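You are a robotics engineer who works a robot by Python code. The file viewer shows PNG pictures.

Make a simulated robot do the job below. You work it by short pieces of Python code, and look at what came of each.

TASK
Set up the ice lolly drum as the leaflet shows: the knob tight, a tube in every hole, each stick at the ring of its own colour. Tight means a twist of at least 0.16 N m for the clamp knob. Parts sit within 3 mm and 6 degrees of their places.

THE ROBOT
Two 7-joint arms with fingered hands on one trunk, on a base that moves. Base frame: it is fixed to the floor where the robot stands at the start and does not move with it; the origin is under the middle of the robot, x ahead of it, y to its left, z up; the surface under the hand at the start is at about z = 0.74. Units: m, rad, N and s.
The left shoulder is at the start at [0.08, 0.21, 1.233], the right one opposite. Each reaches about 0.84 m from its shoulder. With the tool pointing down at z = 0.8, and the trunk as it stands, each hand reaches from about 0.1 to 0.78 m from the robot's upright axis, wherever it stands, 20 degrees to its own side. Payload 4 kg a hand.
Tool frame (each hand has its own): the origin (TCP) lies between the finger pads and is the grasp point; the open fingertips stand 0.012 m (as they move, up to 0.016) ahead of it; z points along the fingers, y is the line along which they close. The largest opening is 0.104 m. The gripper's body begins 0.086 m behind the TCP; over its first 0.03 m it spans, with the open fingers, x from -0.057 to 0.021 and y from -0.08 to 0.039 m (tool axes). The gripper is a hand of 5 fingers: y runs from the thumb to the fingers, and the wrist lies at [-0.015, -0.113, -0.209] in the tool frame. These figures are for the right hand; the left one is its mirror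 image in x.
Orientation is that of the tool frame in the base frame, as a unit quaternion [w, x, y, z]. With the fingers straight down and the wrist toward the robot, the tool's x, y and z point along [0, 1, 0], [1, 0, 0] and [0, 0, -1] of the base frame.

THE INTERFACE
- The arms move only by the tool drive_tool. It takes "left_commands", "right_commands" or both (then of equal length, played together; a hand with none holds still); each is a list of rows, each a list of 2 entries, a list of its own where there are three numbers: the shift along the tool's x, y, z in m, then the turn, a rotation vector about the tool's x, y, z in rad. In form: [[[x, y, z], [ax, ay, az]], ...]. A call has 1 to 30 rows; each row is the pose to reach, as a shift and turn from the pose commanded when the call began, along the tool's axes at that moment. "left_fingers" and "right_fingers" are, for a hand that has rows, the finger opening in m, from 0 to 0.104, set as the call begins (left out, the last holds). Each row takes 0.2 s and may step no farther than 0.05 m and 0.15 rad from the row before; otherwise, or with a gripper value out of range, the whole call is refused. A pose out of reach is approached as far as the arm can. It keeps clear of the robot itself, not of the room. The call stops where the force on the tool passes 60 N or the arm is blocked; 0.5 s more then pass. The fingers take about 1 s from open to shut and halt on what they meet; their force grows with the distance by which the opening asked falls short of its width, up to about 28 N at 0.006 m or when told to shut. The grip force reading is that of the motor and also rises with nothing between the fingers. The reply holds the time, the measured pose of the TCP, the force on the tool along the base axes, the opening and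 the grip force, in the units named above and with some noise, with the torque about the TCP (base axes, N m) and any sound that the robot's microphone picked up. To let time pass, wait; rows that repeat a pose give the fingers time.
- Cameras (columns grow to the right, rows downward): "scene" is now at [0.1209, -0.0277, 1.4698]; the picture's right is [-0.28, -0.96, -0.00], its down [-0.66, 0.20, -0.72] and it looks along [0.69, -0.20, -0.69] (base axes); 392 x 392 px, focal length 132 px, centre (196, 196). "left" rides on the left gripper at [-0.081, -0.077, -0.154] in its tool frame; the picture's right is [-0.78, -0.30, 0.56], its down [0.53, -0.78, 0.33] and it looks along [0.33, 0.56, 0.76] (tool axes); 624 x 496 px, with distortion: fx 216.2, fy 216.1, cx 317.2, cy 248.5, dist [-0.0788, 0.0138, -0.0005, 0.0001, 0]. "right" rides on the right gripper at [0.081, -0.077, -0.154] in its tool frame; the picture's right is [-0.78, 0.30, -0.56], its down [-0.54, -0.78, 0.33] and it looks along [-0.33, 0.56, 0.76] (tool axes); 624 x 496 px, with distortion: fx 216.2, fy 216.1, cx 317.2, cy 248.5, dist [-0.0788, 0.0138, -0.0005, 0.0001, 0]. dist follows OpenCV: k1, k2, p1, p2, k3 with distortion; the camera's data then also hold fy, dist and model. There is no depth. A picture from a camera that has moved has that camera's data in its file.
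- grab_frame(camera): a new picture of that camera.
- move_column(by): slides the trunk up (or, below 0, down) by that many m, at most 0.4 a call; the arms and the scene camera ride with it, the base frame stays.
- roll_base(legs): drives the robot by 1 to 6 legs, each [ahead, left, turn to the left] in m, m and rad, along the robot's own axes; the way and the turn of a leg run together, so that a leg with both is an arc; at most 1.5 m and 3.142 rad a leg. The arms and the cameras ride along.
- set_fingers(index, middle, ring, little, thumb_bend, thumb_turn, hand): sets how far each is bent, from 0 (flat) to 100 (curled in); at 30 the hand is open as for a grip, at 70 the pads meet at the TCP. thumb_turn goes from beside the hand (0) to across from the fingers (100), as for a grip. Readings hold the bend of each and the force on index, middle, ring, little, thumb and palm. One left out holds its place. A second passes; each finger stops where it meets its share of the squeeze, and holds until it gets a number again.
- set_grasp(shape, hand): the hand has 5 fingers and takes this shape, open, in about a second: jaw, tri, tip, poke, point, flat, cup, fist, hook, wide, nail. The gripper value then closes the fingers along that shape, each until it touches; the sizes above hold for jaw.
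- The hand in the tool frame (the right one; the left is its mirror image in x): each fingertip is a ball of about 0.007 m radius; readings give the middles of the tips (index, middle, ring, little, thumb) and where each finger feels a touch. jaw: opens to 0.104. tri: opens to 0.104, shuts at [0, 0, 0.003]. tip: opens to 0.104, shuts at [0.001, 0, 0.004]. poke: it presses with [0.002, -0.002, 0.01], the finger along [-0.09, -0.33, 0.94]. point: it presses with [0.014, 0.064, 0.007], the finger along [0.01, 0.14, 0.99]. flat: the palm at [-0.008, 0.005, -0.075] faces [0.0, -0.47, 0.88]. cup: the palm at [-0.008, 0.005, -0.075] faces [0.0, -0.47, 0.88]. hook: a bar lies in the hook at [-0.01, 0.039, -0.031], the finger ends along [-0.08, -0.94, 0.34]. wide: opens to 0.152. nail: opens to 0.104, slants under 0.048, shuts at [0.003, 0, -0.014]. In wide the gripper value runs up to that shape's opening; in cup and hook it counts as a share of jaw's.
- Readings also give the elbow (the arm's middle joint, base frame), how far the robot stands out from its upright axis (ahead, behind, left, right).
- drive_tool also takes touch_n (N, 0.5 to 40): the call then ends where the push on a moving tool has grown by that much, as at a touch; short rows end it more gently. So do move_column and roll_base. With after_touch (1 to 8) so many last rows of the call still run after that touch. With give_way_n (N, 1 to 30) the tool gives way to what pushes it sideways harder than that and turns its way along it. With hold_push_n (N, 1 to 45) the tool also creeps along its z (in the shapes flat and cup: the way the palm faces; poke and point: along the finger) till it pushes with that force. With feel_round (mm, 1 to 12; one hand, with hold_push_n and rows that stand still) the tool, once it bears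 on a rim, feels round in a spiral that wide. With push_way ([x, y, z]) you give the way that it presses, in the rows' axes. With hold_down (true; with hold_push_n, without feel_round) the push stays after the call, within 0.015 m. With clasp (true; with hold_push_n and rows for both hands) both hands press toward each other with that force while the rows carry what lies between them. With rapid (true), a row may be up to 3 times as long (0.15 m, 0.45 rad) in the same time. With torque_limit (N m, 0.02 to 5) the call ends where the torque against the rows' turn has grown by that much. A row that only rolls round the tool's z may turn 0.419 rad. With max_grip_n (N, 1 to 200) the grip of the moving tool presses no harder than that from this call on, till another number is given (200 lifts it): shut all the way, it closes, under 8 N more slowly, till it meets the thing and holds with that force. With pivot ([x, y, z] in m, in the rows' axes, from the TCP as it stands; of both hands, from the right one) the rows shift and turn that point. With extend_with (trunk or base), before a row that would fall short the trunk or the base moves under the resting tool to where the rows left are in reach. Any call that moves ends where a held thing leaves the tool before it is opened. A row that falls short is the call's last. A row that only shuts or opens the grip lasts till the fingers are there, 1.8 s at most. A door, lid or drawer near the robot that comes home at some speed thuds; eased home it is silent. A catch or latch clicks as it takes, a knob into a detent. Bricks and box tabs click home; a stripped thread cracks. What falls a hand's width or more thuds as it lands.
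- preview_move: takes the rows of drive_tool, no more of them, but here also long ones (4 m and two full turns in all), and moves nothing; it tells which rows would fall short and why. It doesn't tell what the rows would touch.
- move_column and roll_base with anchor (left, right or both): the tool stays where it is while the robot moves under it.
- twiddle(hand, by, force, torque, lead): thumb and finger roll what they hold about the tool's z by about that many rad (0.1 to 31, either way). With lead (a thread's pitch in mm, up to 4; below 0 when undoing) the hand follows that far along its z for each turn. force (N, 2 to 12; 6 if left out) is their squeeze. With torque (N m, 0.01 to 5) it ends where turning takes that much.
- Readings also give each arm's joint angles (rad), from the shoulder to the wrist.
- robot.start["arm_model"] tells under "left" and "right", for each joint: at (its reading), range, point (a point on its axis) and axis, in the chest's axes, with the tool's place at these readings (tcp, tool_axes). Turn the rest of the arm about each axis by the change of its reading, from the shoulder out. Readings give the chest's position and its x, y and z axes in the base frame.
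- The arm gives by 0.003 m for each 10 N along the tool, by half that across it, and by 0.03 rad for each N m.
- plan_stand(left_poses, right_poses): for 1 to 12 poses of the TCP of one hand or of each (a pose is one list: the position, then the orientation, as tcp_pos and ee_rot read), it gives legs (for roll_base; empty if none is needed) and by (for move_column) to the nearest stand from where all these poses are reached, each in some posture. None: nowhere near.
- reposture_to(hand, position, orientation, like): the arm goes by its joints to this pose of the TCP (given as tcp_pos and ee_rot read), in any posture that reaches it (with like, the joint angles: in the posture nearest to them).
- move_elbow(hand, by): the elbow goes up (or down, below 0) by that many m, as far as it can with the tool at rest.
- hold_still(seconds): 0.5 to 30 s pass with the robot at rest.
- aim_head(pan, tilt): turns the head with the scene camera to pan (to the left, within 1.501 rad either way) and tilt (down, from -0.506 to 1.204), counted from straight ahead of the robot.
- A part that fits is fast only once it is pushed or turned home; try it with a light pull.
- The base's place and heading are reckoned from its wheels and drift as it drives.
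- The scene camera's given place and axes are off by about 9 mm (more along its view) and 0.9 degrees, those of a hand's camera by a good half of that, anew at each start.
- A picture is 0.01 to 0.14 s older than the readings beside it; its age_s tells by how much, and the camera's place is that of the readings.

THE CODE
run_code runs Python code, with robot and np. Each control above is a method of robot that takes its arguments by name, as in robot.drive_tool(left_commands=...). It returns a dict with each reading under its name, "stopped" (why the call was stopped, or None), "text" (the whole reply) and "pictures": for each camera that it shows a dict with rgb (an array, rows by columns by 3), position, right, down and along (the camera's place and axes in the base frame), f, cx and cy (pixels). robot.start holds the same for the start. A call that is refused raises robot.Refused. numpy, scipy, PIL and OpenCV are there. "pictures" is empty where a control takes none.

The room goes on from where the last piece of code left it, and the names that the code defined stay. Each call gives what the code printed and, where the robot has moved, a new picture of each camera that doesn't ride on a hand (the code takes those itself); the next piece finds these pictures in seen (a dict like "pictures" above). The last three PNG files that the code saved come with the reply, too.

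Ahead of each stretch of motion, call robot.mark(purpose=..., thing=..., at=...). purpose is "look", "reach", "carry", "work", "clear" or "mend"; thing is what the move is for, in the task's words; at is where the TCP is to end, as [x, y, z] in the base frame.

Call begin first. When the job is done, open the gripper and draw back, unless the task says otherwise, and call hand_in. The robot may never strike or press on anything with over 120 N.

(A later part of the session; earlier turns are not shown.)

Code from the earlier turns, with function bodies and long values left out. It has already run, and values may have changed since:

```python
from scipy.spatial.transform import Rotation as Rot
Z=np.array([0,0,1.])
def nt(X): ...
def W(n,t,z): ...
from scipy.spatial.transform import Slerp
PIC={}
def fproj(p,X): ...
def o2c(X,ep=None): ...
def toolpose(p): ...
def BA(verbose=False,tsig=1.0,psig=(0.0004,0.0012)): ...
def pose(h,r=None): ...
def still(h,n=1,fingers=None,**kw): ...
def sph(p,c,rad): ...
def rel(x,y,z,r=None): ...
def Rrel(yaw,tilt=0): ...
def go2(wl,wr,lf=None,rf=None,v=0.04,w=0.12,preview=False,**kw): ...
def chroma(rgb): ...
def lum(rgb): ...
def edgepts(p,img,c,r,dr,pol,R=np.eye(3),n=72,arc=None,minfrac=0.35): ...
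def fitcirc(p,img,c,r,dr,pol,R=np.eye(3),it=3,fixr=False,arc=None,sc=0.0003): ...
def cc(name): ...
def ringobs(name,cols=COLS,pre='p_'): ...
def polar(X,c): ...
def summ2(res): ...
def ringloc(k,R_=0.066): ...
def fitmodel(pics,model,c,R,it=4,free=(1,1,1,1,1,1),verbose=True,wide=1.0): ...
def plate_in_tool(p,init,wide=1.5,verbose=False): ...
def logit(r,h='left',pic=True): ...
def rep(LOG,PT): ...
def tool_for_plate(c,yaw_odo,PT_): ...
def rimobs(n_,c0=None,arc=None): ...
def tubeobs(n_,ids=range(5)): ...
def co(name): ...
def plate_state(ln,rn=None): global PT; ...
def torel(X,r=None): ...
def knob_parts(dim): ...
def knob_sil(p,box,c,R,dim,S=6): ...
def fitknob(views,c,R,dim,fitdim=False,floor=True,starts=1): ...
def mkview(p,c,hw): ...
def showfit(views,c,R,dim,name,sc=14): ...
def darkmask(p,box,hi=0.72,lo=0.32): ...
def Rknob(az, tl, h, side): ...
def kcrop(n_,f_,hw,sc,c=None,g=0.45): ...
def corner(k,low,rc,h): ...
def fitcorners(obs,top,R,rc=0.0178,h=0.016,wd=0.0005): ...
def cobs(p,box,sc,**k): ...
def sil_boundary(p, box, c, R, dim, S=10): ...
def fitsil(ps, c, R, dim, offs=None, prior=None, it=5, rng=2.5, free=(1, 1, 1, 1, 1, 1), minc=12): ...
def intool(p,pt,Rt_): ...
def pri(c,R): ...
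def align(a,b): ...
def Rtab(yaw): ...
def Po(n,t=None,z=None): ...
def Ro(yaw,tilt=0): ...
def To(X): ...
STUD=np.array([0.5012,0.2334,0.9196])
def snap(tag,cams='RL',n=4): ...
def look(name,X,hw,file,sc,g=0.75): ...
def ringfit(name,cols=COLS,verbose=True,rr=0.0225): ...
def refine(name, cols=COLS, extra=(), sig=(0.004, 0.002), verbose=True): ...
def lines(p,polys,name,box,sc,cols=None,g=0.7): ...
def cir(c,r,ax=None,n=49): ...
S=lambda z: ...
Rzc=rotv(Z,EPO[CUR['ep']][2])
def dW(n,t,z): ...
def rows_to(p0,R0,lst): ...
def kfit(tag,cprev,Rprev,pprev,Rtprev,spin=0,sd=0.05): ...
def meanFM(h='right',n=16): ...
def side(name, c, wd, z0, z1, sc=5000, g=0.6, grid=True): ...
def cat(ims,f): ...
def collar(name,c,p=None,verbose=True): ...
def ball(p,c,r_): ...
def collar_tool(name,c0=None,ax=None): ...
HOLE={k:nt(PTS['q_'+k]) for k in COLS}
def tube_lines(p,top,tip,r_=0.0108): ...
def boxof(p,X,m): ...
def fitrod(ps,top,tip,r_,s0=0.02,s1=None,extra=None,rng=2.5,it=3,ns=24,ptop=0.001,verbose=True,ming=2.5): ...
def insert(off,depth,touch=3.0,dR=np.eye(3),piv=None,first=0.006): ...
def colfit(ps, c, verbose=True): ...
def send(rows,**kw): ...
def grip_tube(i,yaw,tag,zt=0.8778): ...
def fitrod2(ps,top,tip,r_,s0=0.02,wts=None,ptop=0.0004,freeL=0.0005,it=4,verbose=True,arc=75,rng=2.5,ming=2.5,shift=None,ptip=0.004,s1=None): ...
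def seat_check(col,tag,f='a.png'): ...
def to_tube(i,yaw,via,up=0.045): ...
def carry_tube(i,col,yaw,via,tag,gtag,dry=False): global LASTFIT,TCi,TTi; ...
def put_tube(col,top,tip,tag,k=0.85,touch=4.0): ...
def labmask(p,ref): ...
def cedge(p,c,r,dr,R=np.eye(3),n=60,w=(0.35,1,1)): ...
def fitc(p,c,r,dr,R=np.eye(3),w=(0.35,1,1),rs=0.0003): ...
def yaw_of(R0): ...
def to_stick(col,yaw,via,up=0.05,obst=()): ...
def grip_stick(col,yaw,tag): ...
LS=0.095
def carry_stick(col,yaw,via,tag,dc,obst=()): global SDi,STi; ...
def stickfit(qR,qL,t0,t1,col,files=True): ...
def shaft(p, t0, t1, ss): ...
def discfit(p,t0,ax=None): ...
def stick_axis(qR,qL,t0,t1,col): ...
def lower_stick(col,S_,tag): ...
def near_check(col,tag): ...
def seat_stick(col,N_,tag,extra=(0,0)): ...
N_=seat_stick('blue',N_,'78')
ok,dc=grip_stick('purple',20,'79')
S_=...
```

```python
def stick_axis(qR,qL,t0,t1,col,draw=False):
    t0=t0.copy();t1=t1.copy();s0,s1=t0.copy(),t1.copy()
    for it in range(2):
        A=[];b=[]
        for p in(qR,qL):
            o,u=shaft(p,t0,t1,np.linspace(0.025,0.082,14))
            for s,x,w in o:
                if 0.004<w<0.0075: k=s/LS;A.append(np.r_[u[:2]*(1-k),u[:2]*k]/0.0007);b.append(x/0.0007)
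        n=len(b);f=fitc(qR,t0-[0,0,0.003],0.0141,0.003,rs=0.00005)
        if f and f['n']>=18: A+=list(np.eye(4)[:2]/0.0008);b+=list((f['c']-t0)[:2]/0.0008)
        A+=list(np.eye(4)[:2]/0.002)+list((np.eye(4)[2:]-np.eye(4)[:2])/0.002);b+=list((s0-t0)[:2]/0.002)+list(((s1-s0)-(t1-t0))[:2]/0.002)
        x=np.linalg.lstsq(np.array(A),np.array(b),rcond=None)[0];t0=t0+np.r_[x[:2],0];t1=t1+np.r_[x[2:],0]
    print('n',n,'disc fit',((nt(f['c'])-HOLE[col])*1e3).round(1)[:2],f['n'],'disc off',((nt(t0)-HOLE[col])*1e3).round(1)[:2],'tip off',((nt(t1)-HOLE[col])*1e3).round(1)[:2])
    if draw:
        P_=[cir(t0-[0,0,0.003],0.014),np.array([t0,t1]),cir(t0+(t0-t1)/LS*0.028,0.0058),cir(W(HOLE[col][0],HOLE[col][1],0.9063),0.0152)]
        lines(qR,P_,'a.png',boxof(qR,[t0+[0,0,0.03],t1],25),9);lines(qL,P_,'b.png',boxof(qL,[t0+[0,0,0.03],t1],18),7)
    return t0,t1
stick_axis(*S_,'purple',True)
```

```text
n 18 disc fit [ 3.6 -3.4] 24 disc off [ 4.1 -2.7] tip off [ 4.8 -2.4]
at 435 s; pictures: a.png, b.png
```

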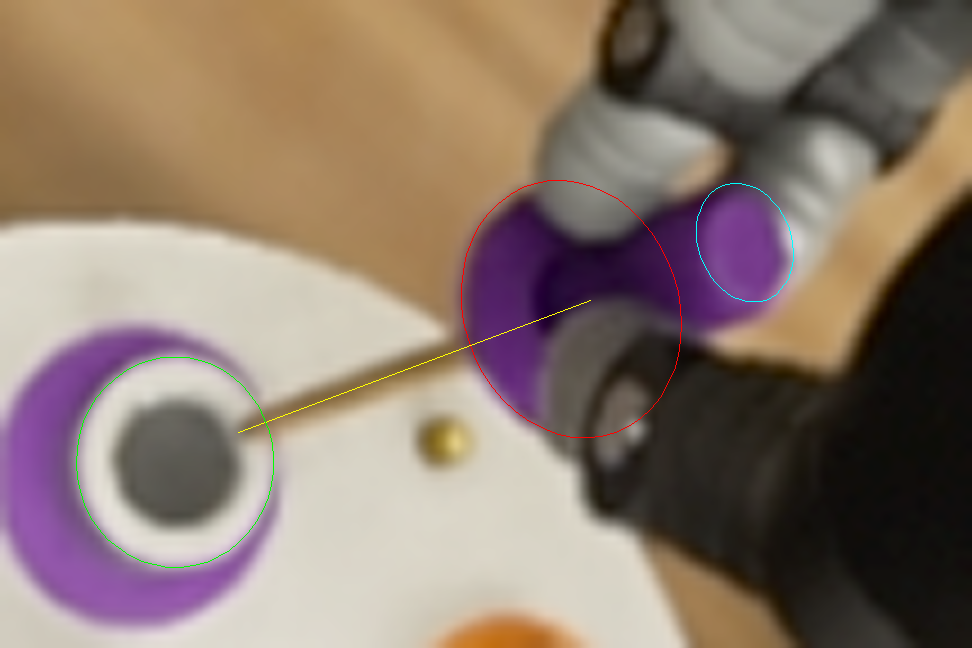

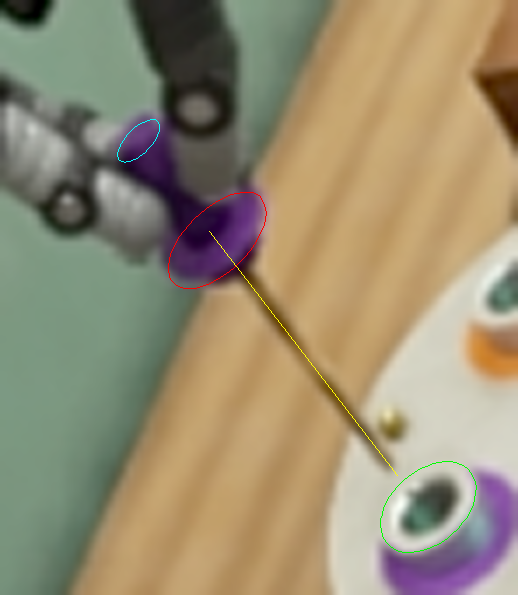

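```python
def lower_stick(col,S_,tag,k=0.85):
    global SDi
    top,tip=stick_axis(*S_,col);assert np.linalg.norm(nt(top-tip)[:2])<0.008
    a=Rzc.T@(top-tip);a/=np.linalg.norm(a);dR=align(a,Z);p0,R0=pose('right');Rn=dR@R0
    SDi=SDi+R0.T@Rzc.T@(top-S_[2])
    off=(nt(top)-HOLE[col])[:2]*k;pa=p0+R0@SDi-Rn@SDi+dW(-off[0],-off[1],0);d=top[2]-0.9093-0.009
    lst=[((p0+pa)/2-[0,0,0.002],Slerp([0,1],Rot.from_matrix([R0,Rn]))(0.5).as_matrix())]+[(pa-[0,0,d*s],Rn) for s in[0.06,0.15,0.31,0.51,0.71,0.86,0.96,1]]
    r=send(rows_to(p0,R0,lst));snap(tag);return near_check(col,tag)
N_=lower_stick('purple',S_,'81')
```

```text
n 18 disc fit [ 3.6 -3.4] 24 disc off [ 4.1 -2.7] tip off [ 4.8 -2.4]
t 437.1 stopped None base [0.0354, 0.0954, -0.603] chest z 1.3582
  right tcp [ 0.535  -0.1245  0.9417] nt [0.501  0.2252 0.9417] yaw_t 5.9 z-axis [ 0.035 -0.022 -0.999] F [0.6, -0.5, -0.6] M [0.01, -0.04, 0.0] w 0.0081 g 3.1
     q [-0.424, 0.627, -0.529, 1.089, -0.232, -1.194, 0.925] elbow nt [ 0.209 -0.05   1.105] ff [1.1, 1.8, 0.0, 0.0, 2.7, 0.0]
  * right_touch : [[0.0037, 0.0023, 0.0041], [-0.0062, 0.0044, 0.0027], None, None, [-0.0015, -0.0076, 0.0018]]
  * right joints allow a turn about the tool's z of : [1.047, -1.92]
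R81 ['green', 'red', 'blue', 'purple'] rot [-0.11 -0.14 -0.23] shift nt mm [-0.2 -0.2 -0.1] res [-0.   0.1  0.  -0.1 -0.1  0.1  0.1 -0. ]
L81 ['orange', 'green', 'red', 'blue', 'purple'] rot [ 0.04 -0.14  0.02] shift nt mm [ 0.5  1.8 -0.2] res [-0.1  0.   0.1  0.   0.   0.  -0.   0.  -0.  -0. ]
model disc [0.5563 0.271  0.9192] off [ 0.9 -0.4 26.9]
at 437 s; pictures: scene, a.png
```

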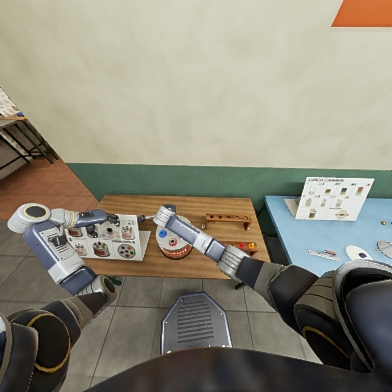

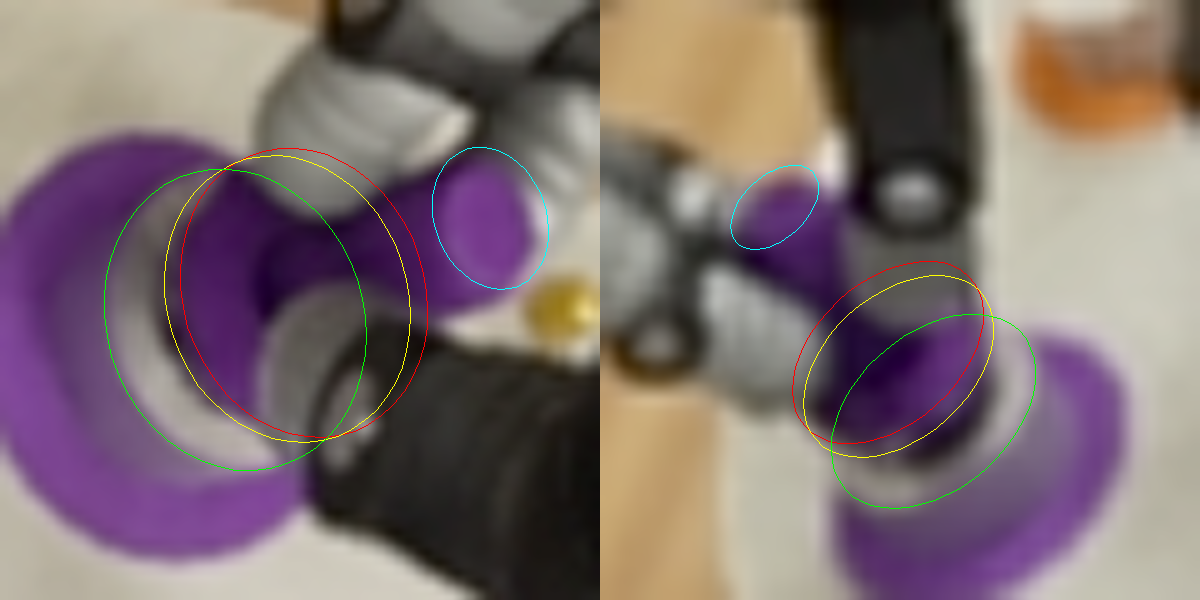

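```python
N_=seat_stick('purple',N_,'82',extra=(-0.0009,0.0004))
```

```text
t 439.0 stopped stopped in row 6 (right hand): the force on the tool changed by as much as was asked; the commanded pose now lies on the row's line, as far along as the tool got base [0.0354, 0.0954, -0.603] chest z 1.3582
  right tcp [ 0.5352 -0.1241  0.9297] nt [0.5009 0.2256 0.9297] yaw_t 5.9 z-axis [ 0.035 -0.022 -0.999] F [-0.2, -0.3, 0.8] M [0.01, -0.02, -0.01] w 0.0079 g 3.7
     q [-0.428, 0.618, -0.531, 1.063, -0.243, -1.164, 0.941] elbow nt [ 0.205 -0.05   1.103] ff [1.2, 2.1, 0.0, 0.0, 2.7, 0.0]
  * right_touch : [[0.0037, 0.003, 0.0038], [-0.0069, 0.005, 0.0034], None, None, [-0.0009, -0.0073, 0.0024]]
  * right joints allow a turn about the tool's z of : [1.047, -1.92]
  * stopped in row 6 (right hand) : the force on the tool changed by as much as was asked; the commanded pose now lies on the row's line, as far along as the tool got
R82 ['green', 'red', 'blue', 'purple'] rot [-0.08 -0.18 -0.18] shift nt mm [-0.7  2.  -0.2] res [-0.   0.1  0.  -0.1 -0.   0.1  0.1 -0.1]
L82 ['orange', 'green', 'red', 'blue', 'purple'] rot [ 0.04 -0.13  0.01] shift nt mm [ 0.7  1.8 -0.3] res [-0.   0.   0.   0.   0.   0.  -0.   0.  -0.  -0.1]
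model disc [0.5557 0.2707 0.9076] off [ 0.3 -0.7 15.2]
at 439 s; pictures: scene, a.png
```

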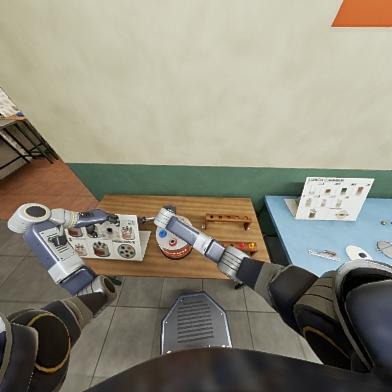

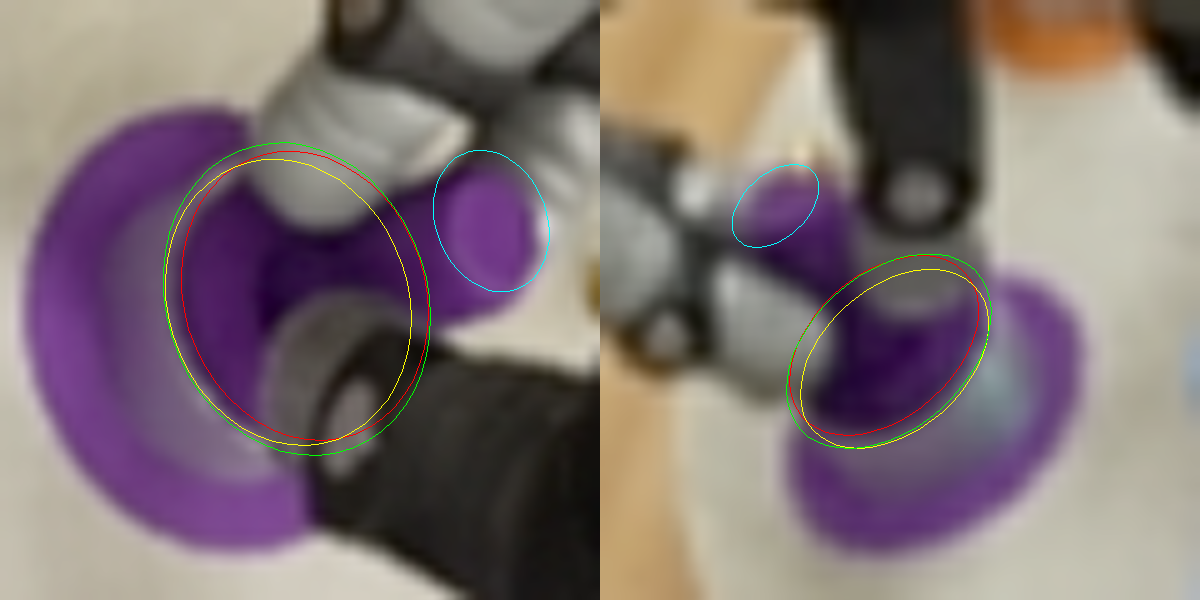

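```python
r=to_stick('red',20,[(0.53,0.12,0.975)],up=0.052,obst=['blue'])
snap('83');look('L83',W(*STUD),55,'c.png',8)
ok,dc=grip_stick('red',20,'83')
if ok: S_=carry_stick('red',35,[(0.443,-0.09,0.925),(0.436,0.215,0.935)],'84',dc,obst=['blue','purple']);stick_axis(*S_,'red',True)
```

```text
low over drum 0.968 every row is in reach
t 444.8 stopped None base [0.0353, 0.0954, -0.603] chest z 1.358
  right tcp [ 0.1724 -0.3644  0.8864] nt [ 0.358  -0.1854  0.8864] yaw_t 15.6 z-axis [ 0.041 -0.014 -0.999] F [-0.6, -0.9, -0.3] M [0.03, -0.02, -0.02] w 0.0349 g 0.0
     q [0.433, -0.206, 0.171, 1.782, 0.578, -1.131, -0.944] elbow nt [-0.014 -0.076  1.074] ff [0.0, 0.0, 0.0, 0.0, 0.1, 0.0]
  * right joints allow a turn about the tool's z of : [2.443, -3.491]
L83 (np.int64(315), np.int64(100), np.int64(425), np.int64(210)) 8
disc [ 0.4439 -0.1502  0.837 ] to [ 0.4421 -0.1512  0.8574]
t 446.1 stopped None base [0.0354, 0.0954, -0.603] chest z 1.358
  right tcp [ 0.1725 -0.3705  0.8594] nt [ 0.3617 -0.1902  0.8594] yaw_t 15.6 z-axis [ 0.041 -0.014 -0.999] F [-0.1, -0.3, 0.1] M [0.04, 0.0, -0.01] w 0.0291 g 0.0
     q [0.429, -0.19, 0.173, 1.679, 0.599, -1.058, -0.995] elbow nt [-0.01  -0.082  1.065] ff [0.0, 0.0, 0.1, 0.0, 0.0, 0.0]
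  * right joints allow a turn about the tool's z of : [2.618, -3.316]
t 448.7 stopped None base [0.0353, 0.0954, -0.603] chest z 1.358
  right tcp [ 0.1723 -0.3703  0.8596] nt [ 0.3615 -0.1902  0.8596] yaw_t 15.6 z-axis [ 0.041 -0.014 -0.999] F [1.2, 0.1, 0.0] M [-0.02, -0.03, 0.02] w 0.0029 g 5.0
     q [0.429, -0.19, 0.173, 1.681, 0.599, -1.059, -0.995] elbow nt [-0.01  -0.082  1.065] ff [3.9, 3.5, 0.1, 0.0, 5.9, 0.1]
  * left_mean force : [0.05, -0.02, 0.06]
  * right_mean force : [-0.2, 0.07, -0.01]
  * right_touch : [[0.0062, 0.0042, 0.0038], [-0.0047, 0.0042, 0.0041], None, None, [0.0001, -0.0079, 0.004]]
  * right joints allow a turn about the tool's z of : [2.618, -3.316]
[[0.0092, 0.0084, 0.0036], [-0.008, 0.0067, 0.004], [-0.0249, -0.0066, -0.0629], [-0.0366, -0.0058, -0.0693], [0.0004, -0.0128, 0.0024]]
grip ok True
disc in tool [0.0004 0.0005 0.022 ]
rows 20 stray mm 0.0 low over drum 0.93 every row is in reach
t 453.9 stopped None base [0.0354, 0.0954, -0.603] chest z 1.3593
  right tcp [ 0.4186 -0.0767  1.0337] nt [0.3795 0.1927 1.0337] yaw_t 30.9 z-axis [ 0.045 -0.008 -0.999] F [-1.6, -0.1, -1.0] M [0.05, 0.02, -0.01] w 0.0041 g 3.5
     q [-0.316, 0.34, -0.527, 1.815, -0.077, -1.461, 0.37] elbow nt [ 0.141 -0.092  1.07 ] ff [3.8, 1.7, 0.0, 0.0, 4.8, 0.0]
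  * right_touch : [[0.0056, 0.0039, 0.0038], [-0.0046, 0.0039, 0.0041], None, None, [0.0003, -0.0069, 0.0028]]
  * right joints allow a turn about the tool's z of : [3.142, -3.665]
R84 ['green', 'red', 'blue', 'purple'] rot [-0.01 -0.1  -0.15] shift nt mm [-0.9  0.9  0.3] res [ 0.  -0.1 -0.1  0.1 -0.  -0.1  0.1  0.1]
L84 ['orange', 'green', 'red', 'blue', 'purple'] rot [ 0.05 -0.23  0.05] shift nt mm [ 0.7  1.1 -0.8] res [-0.1 -0.1 -0.   0.2  0.1 -0.  -0.   0.   0.1 -0. ]
model [0.434  0.2323 1.0118] [0.4347 0.2321 0.9168] off [-0.8 -2.1 24.6]
n 12 disc fit [-1.5 -2.6] 30 disc off [-1.8 -2.6] tip off [-2.8 -3.8]
at 454 s; pictures: scene, c.png, a.png, b.png
```

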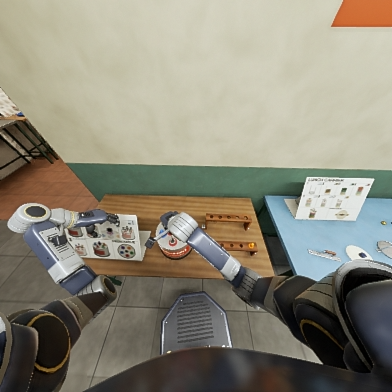

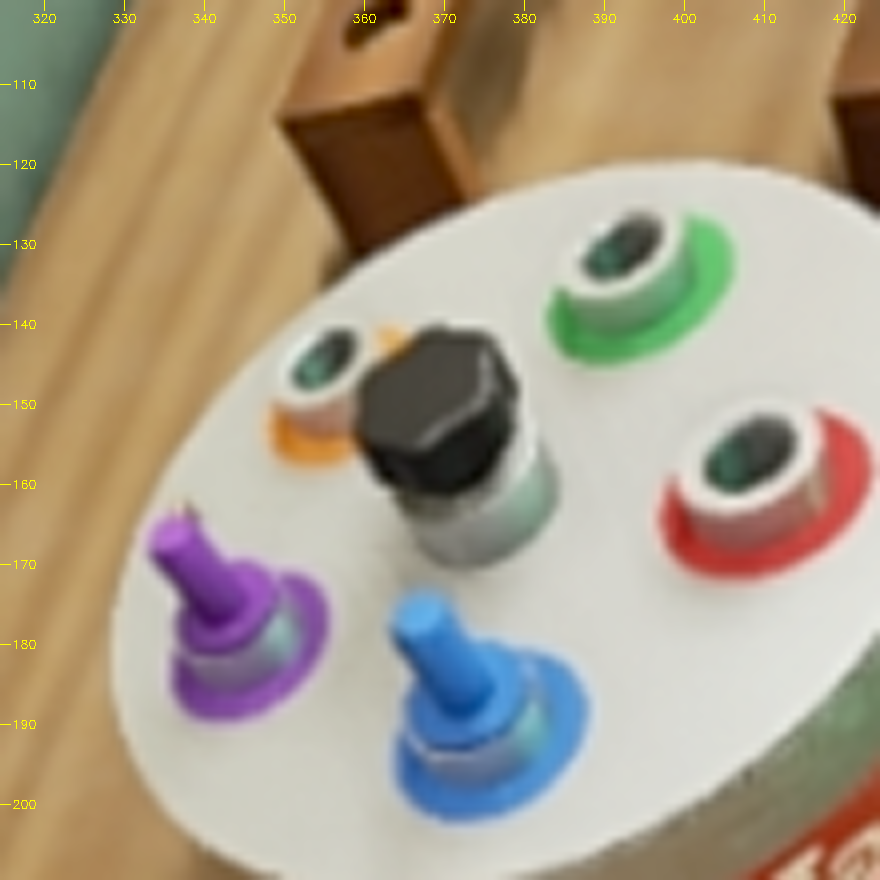

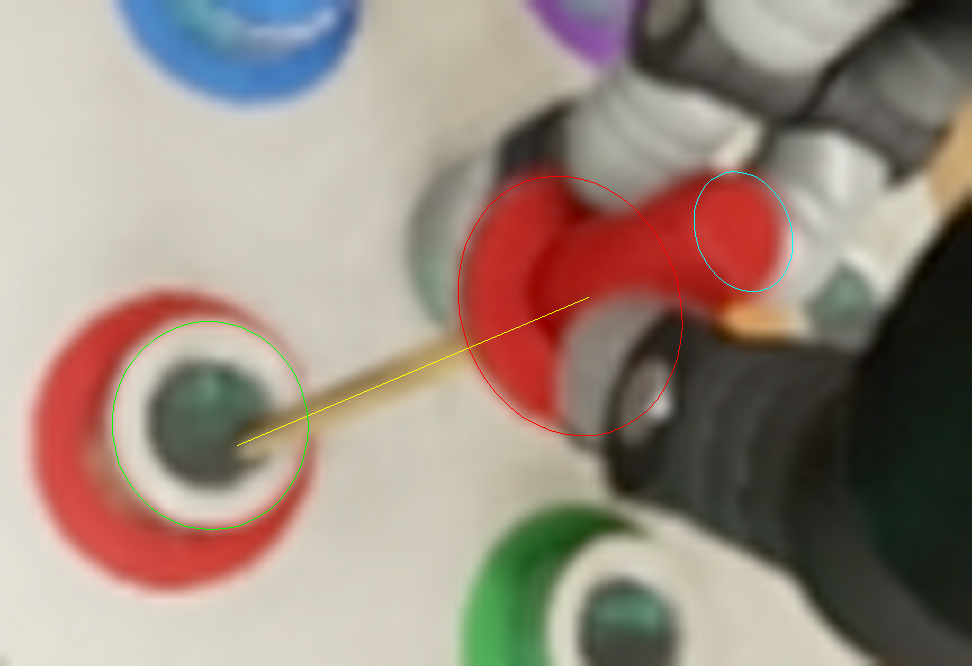

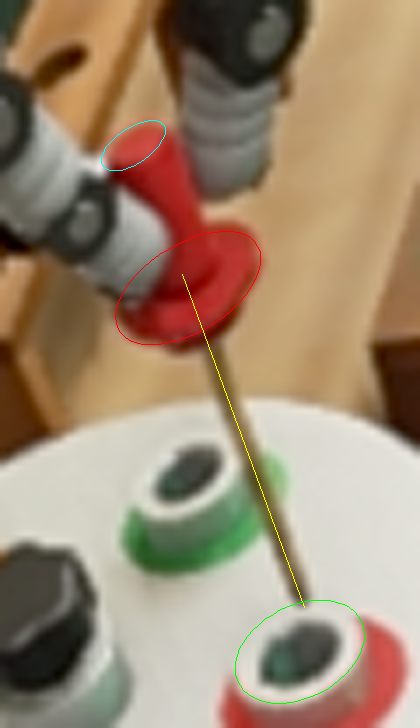

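```python
N_=lower_stick('red',S_,'85',k=1.05)
```

```text
n 12 disc fit [-1.5 -2.6] 30 disc off [-1.8 -2.6] tip off [-2.8 -3.8]
t 456.1 stopped None base [0.0354, 0.0954, -0.603] chest z 1.3593
  right tcp [ 0.423  -0.0759  0.9413] nt [0.3825 0.196  0.9413] yaw_t 31.0 z-axis [ 0.057 -0.01  -0.998] F [0.7, -0.9, -0.1] M [0.0, 0.04, 0.0] w 0.0039 g 3.8
     q [-0.293, 0.185, -0.536, 1.625, -0.159, -1.122, 0.386] elbow nt [ 0.102 -0.11   1.062] ff [3.4, 2.3, 0.0, 0.0, 4.6, 0.1]
  * right_touch : [[0.0064, 0.0045, 0.0041], [-0.0049, 0.0046, 0.0042], None, None, [-0.0003, -0.0077, 0.0038]]
  * right joints allow a turn about the tool's z of : [2.793, -3.491]
R85 ['red', 'blue'] rot [ 0.02 -0.08 -0.12] shift nt mm [-0.1  0.2  0.9] res [-0.   0.   0.1 -0. ]
L85 ['orange', 'red', 'blue', 'purple'] rot [-0.01 -0.14  0.03] shift nt mm [ 0.7  1.6 -0.9] res [-0.1 -0.   0.   0.1 -0.  -0.   0.1 -0. ]
model disc [0.4365 0.2348 0.9179] off [ 1.1  0.7 25.7]
at 456 s; pictures: scene, a.png
```

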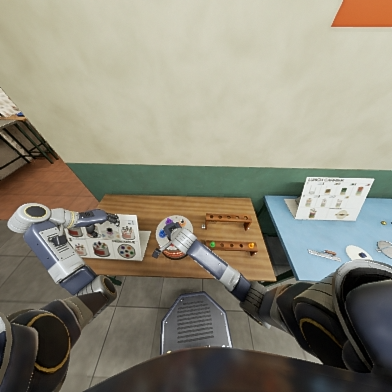

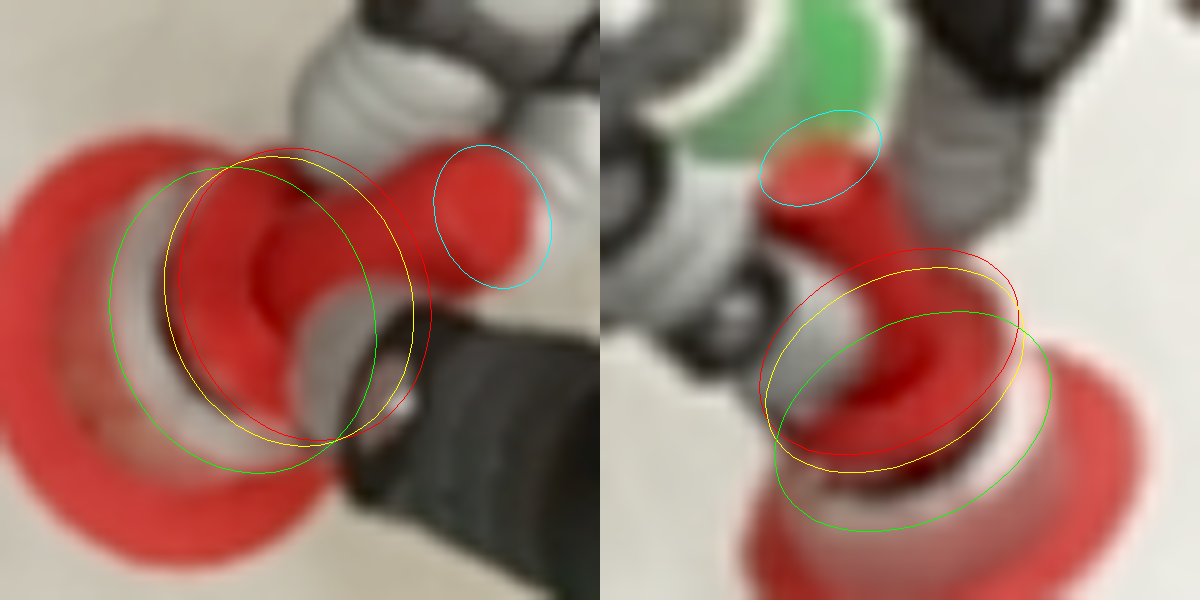

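```python
N_=seat_stick('red',N_,'86',extra=(0,-0.0004))
```

```text
t 457.9 stopped stopped in row 6 (right hand): the force on the tool changed by as much as was asked; the commanded pose now lies on the row's line, as far along as the tool got base [0.0354, 0.0954, -0.603] chest z 1.3593
  right tcp [ 0.4197 -0.0735  0.9317] nt [0.3784 0.1959 0.9317] yaw_t 30.9 z-axis [ 0.057 -0.01  -0.998] F [0.0, -0.7, -0.4] M [0.0, -0.02, -0.01] w 0.0029 g 3.9
     q [-0.295, 0.175, -0.538, 1.606, -0.168, -1.096, 0.393] elbow nt [ 0.095 -0.11   1.059] ff [3.4, 2.3, 0.0, 0.0, 4.4, 0.0]
  * right_touch : [[0.0056, 0.0042, 0.0041], [-0.0046, 0.0035, 0.0045], None, None, [-0.0001, -0.0078, 0.0038]]
  * right joints allow a turn about the tool's z of : [2.793, -3.491]
  * stopped in row 6 (right hand) : the force on the tool changed by as much as was asked; the commanded pose now lies on the row's line, as far along as the tool got
R86 ['orange', 'red', 'blue'] rot [-0.32  0.15 -1.43] shift nt mm [-2.2  1.5  2.6] res [ 0.1  0.2  0.1 -0.2 -1.1  0. ]
L86 ['orange', 'red', 'blue', 'purple'] rot [ 0.03 -0.12  0.04] shift nt mm [ 0.9  1.5 -0.8] res [-0.1  0.   0.   0.  -0.   0.   0.  -0.1]
model disc [0.4333 0.2353 0.9122] off [-2.2  1.1 20. ]
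at 458 s; pictures: scene, a.png
```

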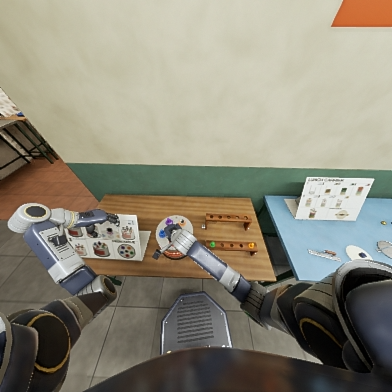

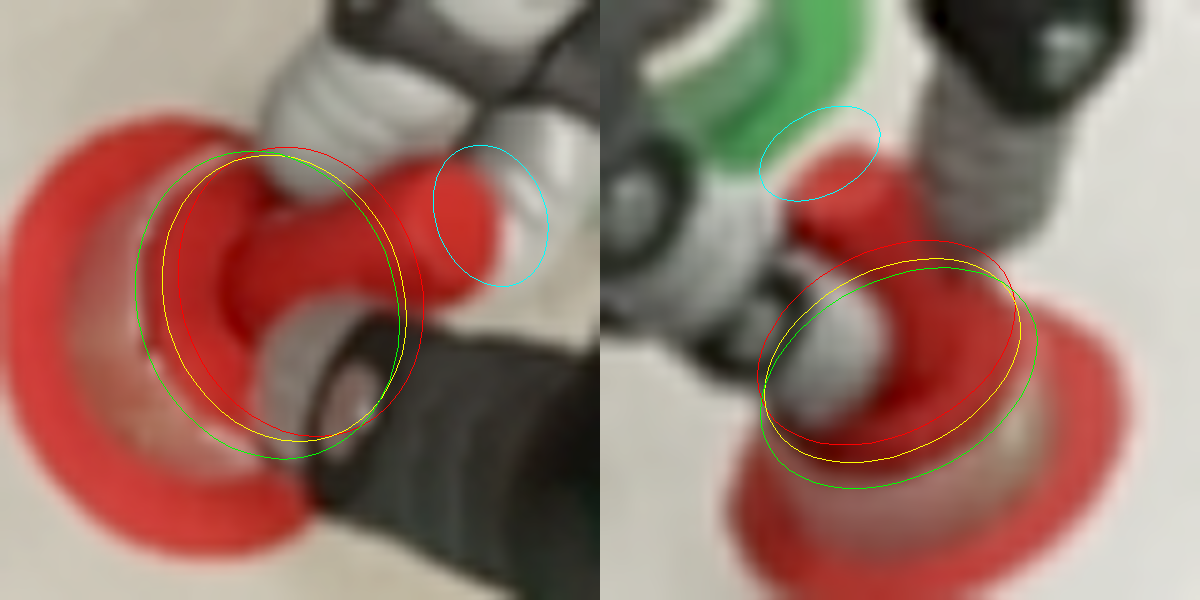

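```python
def seated_view(col,tag,cols=None):
    qR,xR=refine('R'+tag,cols or [col]);qL,xL=refine('L'+tag)
    c=W(HOLE[col][0],HOLE[col][1],0.9085);P_=[cir(c,0.014),cir(c+[0,0,0.028],0.0058),cir(W(HOLE[col][0],HOLE[col][1],0.9063),0.0152),cir(W(*HOLE[col]),0.0225)]
    u=fproj(qR,c[None])[0].astype(int);v=fproj(qL,c[None])[0].astype(int)
    cat([lines(qR,P_,None,(u[0]-30,u[1]-28,u[0]+30,u[1]+32),10),lines(qL,P_,None,(v[0]-18,v[1]-22,v[0]+22,v[1]+18),15)],'a.png')
seated_view('red','86')
```

```text
R86 ['red'] rot [ 0.01 -0.    0.  ] shift nt mm [-0.2  1.  -0.2] res [-0. -0.]
L86 ['orange', 'red', 'blue', 'purple'] rot [ 0.03 -0.12  0.04] shift nt mm [ 0.9  1.5 -0.8] res [-0.1  0.   0.   0.  -0.   0.   0.  -0.1]
at 458 s; pictures: a.png
```

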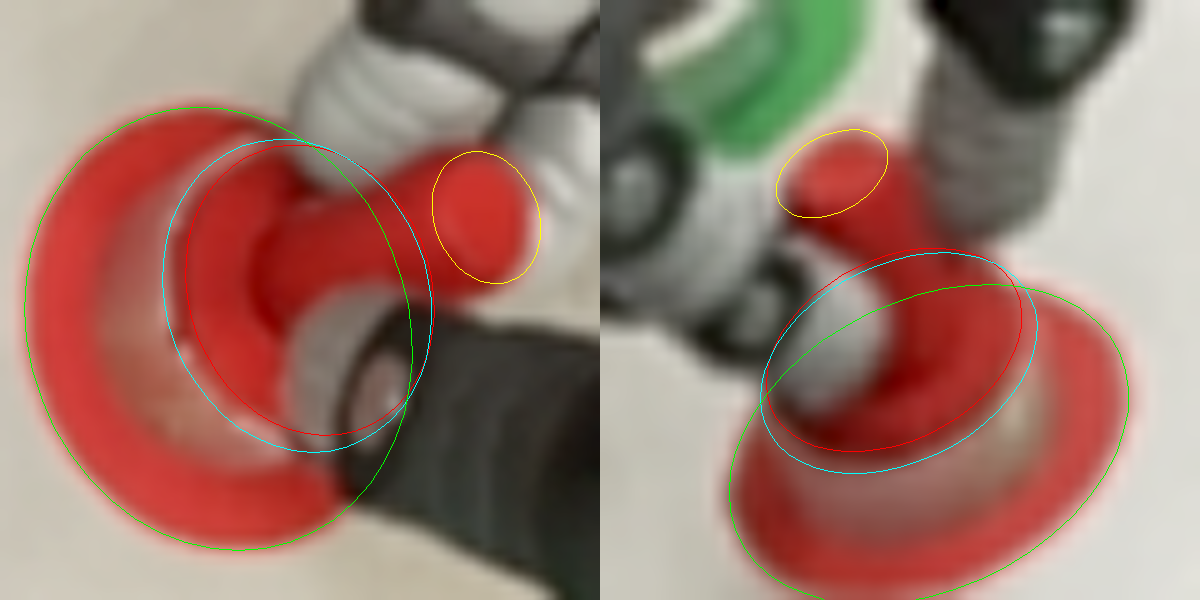

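```python
r=to_stick('orange',15,[(0.44,0.11,0.975)],up=0.05,obst=['blue','purple'])
snap('87');look('L87',W(*STUD),55,'c.png',8)
ok,dc=grip_stick('orange',15,'87')
if ok: S_=carry_stick('orange',25,[(0.46,-0.15,0.922),(0.55,0.175,0.933)],'88',dc,obst=['blue','purple','red']);stick_axis(*S_,'orange',True)
```

```text
low over drum 0.969 every row is in reach
t 463.6 stopped None base [0.0353, 0.0954, -0.603] chest z 1.359
  right tcp [ 0.138  -0.4088  0.885 ] nt [ 0.3575 -0.2416  0.885 ] yaw_t 11.0 z-axis [ 0.043 -0.023 -0.999] F [0.3, 0.4, 0.1] M [0.06, -0.01, -0.02] w 0.0343 g 0.1
     q [0.316, -0.129, 0.438, 1.705, 0.627, -1.173, -1.005] elbow nt [ 0.007 -0.088  1.063] ff [0.0, 0.1, 0.0, 0.1, 0.0, 0.0]
  * right joints allow a turn about the tool's z of : [2.618, -3.142]
L87 (np.int64(316), np.int64(100), np.int64(426), np.int64(210)) 8
disc [ 0.4434 -0.2064  0.837 ] to [ 0.4415 -0.2073  0.8574]
t 464.9 stopped None base [0.0354, 0.0954, -0.603] chest z 1.359
  right tcp [ 0.1344 -0.4104  0.858 ] nt [ 0.3556 -0.245   0.858 ] yaw_t 10.5 z-axis [ 0.037 -0.017 -0.999] F [0.4, 0.7, 0.2] M [-0.05, 0.01, 0.0] w 0.0274 g 0.1
     q [0.316, -0.129, 0.438, 1.623, 0.639, -1.107, -1.047] elbow nt [ 0.008 -0.088  1.064] ff [0.0, 0.0, 0.0, 0.1, 0.1, 0.1]
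  * right joints allow a turn about the tool's z of : [4.189, -3.142]
t 467.1 stopped None base [0.0353, 0.0954, -0.603] chest z 1.359
  right tcp [ 0.1345 -0.4099  0.8576] nt [ 0.3554 -0.2446  0.8576] yaw_t 10.5 z-axis [ 0.037 -0.017 -0.999] F [0.1, -0.2, 0.4] M [0.02, 0.0, 0.0] w 0.0044 g 5.2
     q [0.316, -0.131, 0.438, 1.623, 0.639, -1.105, -1.047] elbow nt [ 0.008 -0.088  1.064] ff [3.6, 3.6, 0.0, 0.0, 5.4, 0.1]
  * left_mean force : [-0.01, 0.02, -0.02]
  * right_mean force : [0.11, 0.05, 0.21]
  * right_touch : [[0.0048, 0.0055, 0.0046], [-0.0046, 0.0046, 0.0041], None, None, [0.0002, -0.0068, 0.003]]
  * right joints allow a turn about the tool's z of : [4.189, -3.142]
[[0.0091, 0.009, 0.0035], [-0.0083, 0.008, 0.0036], [-0.0247, -0.006, -0.0627], [-0.0359, -0.0072, -0.0682], [0.0009, -0.0124, 0.0031]]
grip ok True
disc in tool [0.0006 0.0019 0.0209]
rows 21 stray mm 0.0 low over drum 0.929 every row is in reach
t 472.4 stopped None base [0.0354, 0.0954, -0.603] chest z 1.3582
  right tcp [ 0.4807 -0.1817  1.0361] nt [0.4925 0.1468 1.0361] yaw_t 21.0 z-axis [ 0.046 -0.018 -0.999] F [-0.4, -0.5, 0.0] M [0.04, -0.03, -0.01] w 0.0053 g 4.9
     q [-0.407, 0.485, -0.136, 1.574, -0.089, -1.377, 0.216] elbow nt [ 0.169 -0.06   1.086] ff [3.3, 3.4, 0.0, 0.0, 5.2, 0.0]
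  * right_touch : [[0.006, 0.0057, 0.0044], [-0.005, 0.0056, 0.0039], None, None, [0.0007, -0.0059, 0.0033]]
  * right joints allow a turn about the tool's z of : [2.443, -2.443]
R88 ['orange', 'green', 'red', 'blue', 'purple'] rot [ 0.06 -0.04 -0.23] shift nt mm [-0.6  0.8 -0.4] res [-0.  -0.  -0.1  0.   0.1 -0.  -0.1 -0.   0.1  0.1]
L88 ['orange', 'green', 'red', 'blue', 'purple'] rot [-0.06 -0.11 -0.06] shift nt mm [1.2 1.5 0.8] res [-0.1  0.   0.1 -0.  -0.   0.  -0.   0.   0.  -0.1]
model [0.5523 0.1952 1.0151] [0.5535 0.1948 0.9202] off [-1.   1.  27.9]
n 22 disc fit [-2.5  0.2] 33 disc off [-2.4 -0.3] tip off [-1.6 -0.9]
at 472 s; pictures: scene, c.png, a.png, b.png
```

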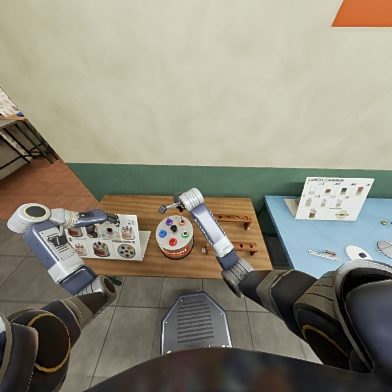

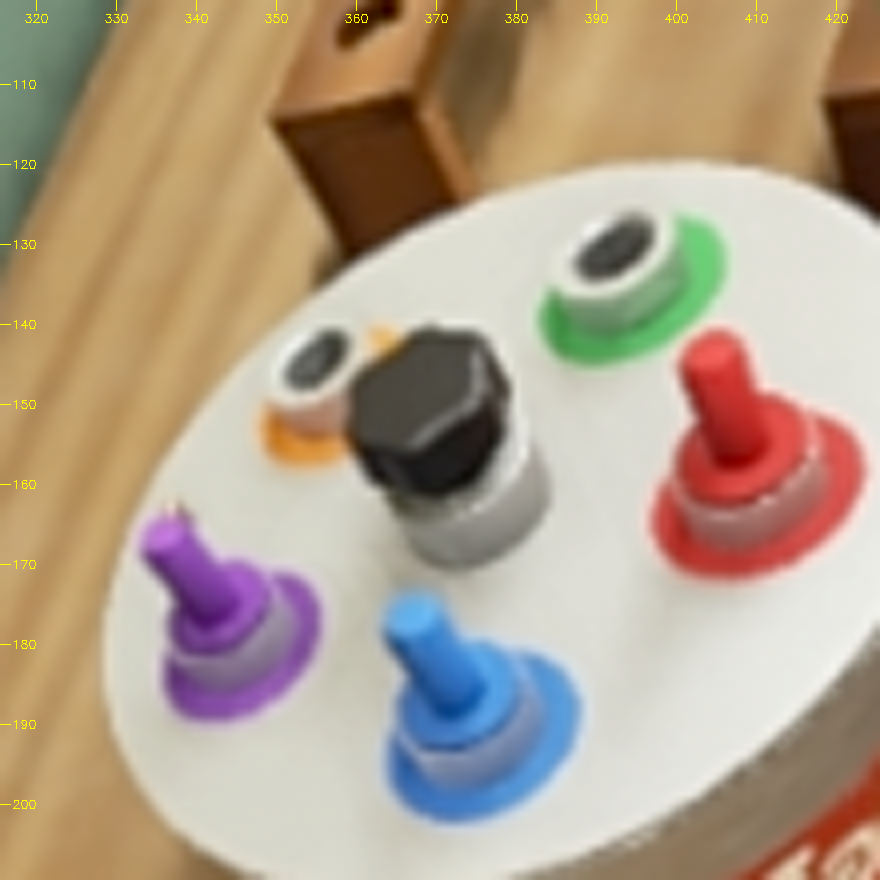

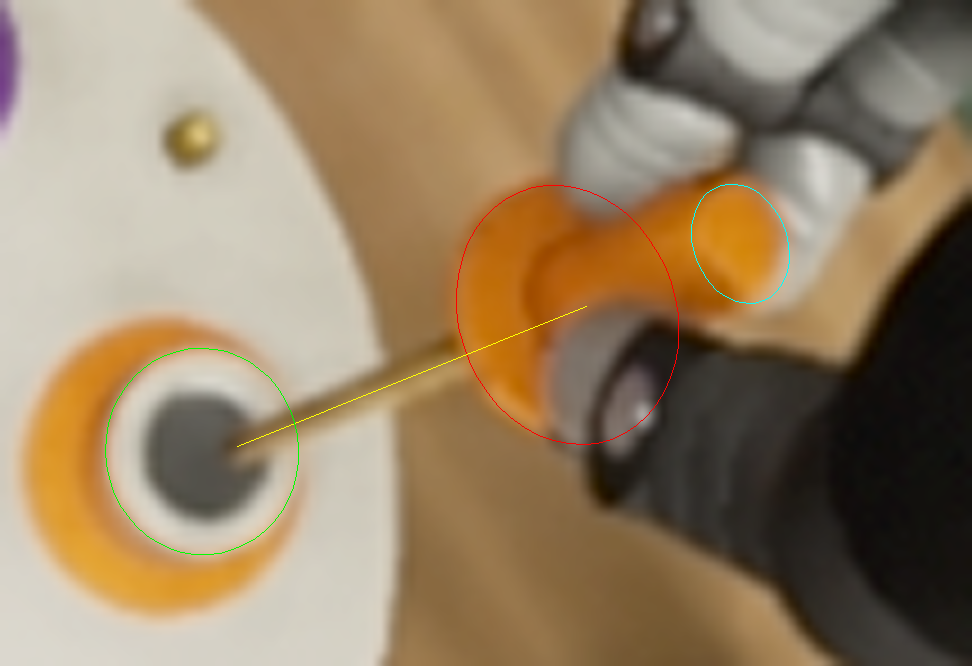

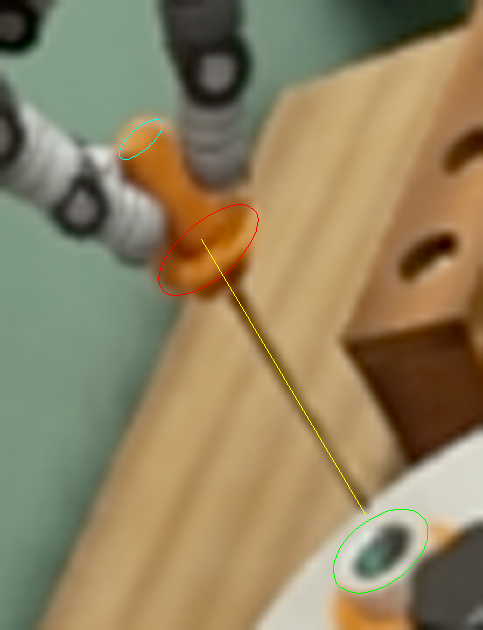

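```python
N_=lower_stick('orange',S_,'89',k=0.9)
```

```text
n 22 disc fit [-2.5  0.2] 33 disc off [-2.4 -0.3] tip off [-1.6 -0.9]
t 474.5 stopped None base [0.0354, 0.0954, -0.603] chest z 1.3582
  right tcp [ 0.4818 -0.1849  0.9391] nt [0.4953 0.1449 0.9391] yaw_t 21.2 z-axis [ 0.042 -0.003 -0.999] F [-0.1, -0.2, 0.0] M [0.02, 0.02, 0.0] w 0.0053 g 4.5
     q [-0.396, 0.368, -0.136, 1.382, -0.099, -1.073, 0.243] elbow nt [ 0.14  -0.076  1.07 ] ff [3.1, 3.2, 0.0, 0.0, 5.0, 0.1]
  * right_touch : [[0.0057, 0.0059, 0.004], [-0.0045, 0.0041, 0.0044], None, None, [-0.0003, -0.0056, 0.0025]]
  * right joints allow a turn about the tool's z of : [1.92, -2.094]
R89 ['orange', 'green', 'red', 'blue', 'purple'] rot [-0.02 -0.13 -0.14] shift nt mm [0.6 0.9 0. ] res [ 0.  -0.  -0.1  0.1  0.1 -0.  -0.1  0.   0.1  0. ]
L89 ['orange', 'green', 'red', 'blue', 'purple'] rot [-0.11 -0.12 -0.06] shift nt mm [1.1 1.7 0.6] res [-0.2  0.   0.1 -0.  -0.   0.  -0.   0.   0.1 -0.1]
model disc [0.5543 0.1927 0.9169] off [-0.2 -1.  24.7]
at 475 s; pictures: scene, a.png
```

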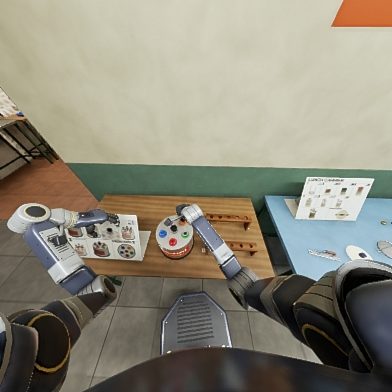

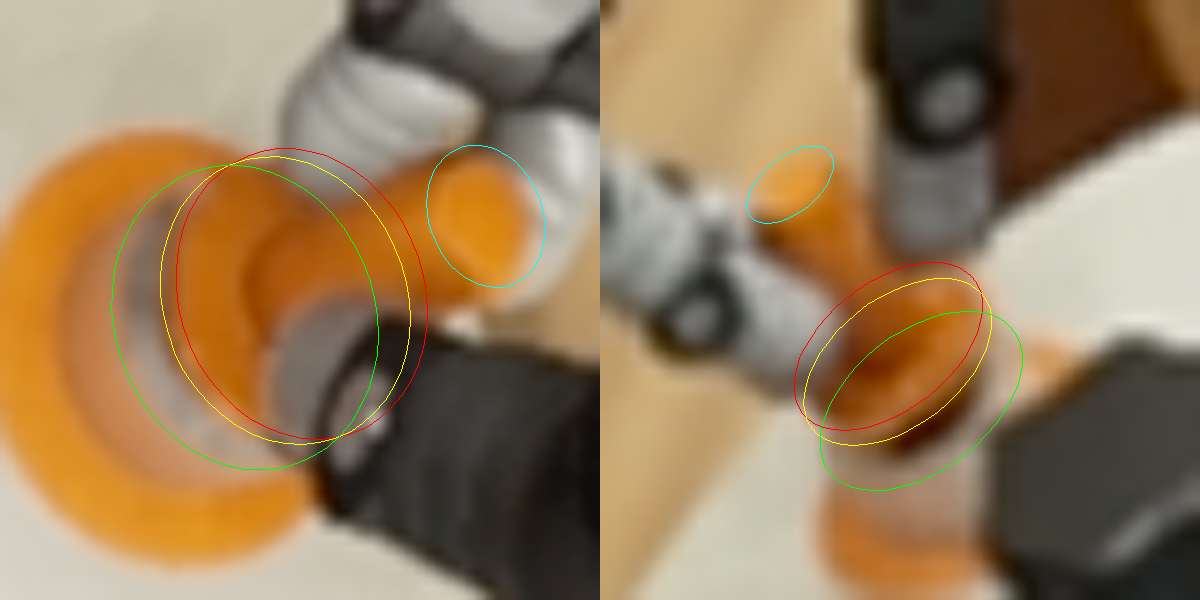

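```python
N_=seat_stick('orange',N_,'90',extra=(0.0002,0.0008));seated_view('orange','90')
```

```text
t 475.8 stopped stopped in row 4 (right hand): the force on the tool changed by as much as was asked; the commanded pose now lies on the row's line, as far along as the tool got base [0.0354, 0.0954, -0.603] chest z 1.3582
  right tcp [ 0.4843 -0.1849  0.9351] nt [0.4973 0.1464 0.9351] yaw_t 21.0 z-axis [ 0.041 -0.004 -0.999] F [0.0, 0.9, 0.4] M [-0.03, 0.0, 0.02] w 0.0056 g 4.9
     q [-0.398, 0.37, -0.136, 1.367, -0.101, -1.059, 0.246] elbow nt [ 0.14  -0.076  1.07 ] ff [2.9, 2.7, 0.1, 0.1, 5.1, 0.0]
  * right_touch : [[0.0043, 0.0046, 0.0041], [-0.005, 0.0051, 0.0036], None, None, [0.0, -0.006, 0.0031]]
  * right joints allow a turn about the tool's z of : [1.92, -2.094]
  * stopped in row 4 (right hand) : the force on the tool changed by as much as was asked; the commanded pose now lies on the row's line, as far along as the tool got
R90 ['orange', 'green', 'red', 'blue', 'purple'] rot [-0.   -0.05 -0.28] shift nt mm [-1.2 -0.1 -0.6] res [ 0.  -0.  -0.1  0.1  0.1 -0.1 -0.1 -0.   0.   0.1]
L90 ['orange', 'green', 'red', 'blue', 'purple'] rot [-0.07 -0.11 -0.08] shift nt mm [1.3 1.6 0.8] res [-0.1  0.   0.1 -0.   0.   0.  -0.   0.   0.  -0.1]
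model disc [0.5555 0.1942 0.9136] off [ 1.   0.4 21.4]
R90 ['orange'] rot [ 0.01  0.01 -0.  ] shift nt mm [-1.1 -0.1 -0.6] res [-0.  0.]
L90 ['orange', 'green', 'red', 'blue', 'purple'] rot [-0.07 -0.11 -0.08] shift nt mm [1.3 1.6 0.8] res [-0.1  0.   0.1 -0.   0.   0.  -0.   0.   0.  -0.1]
at 476 s; pictures: scene, a.png
```

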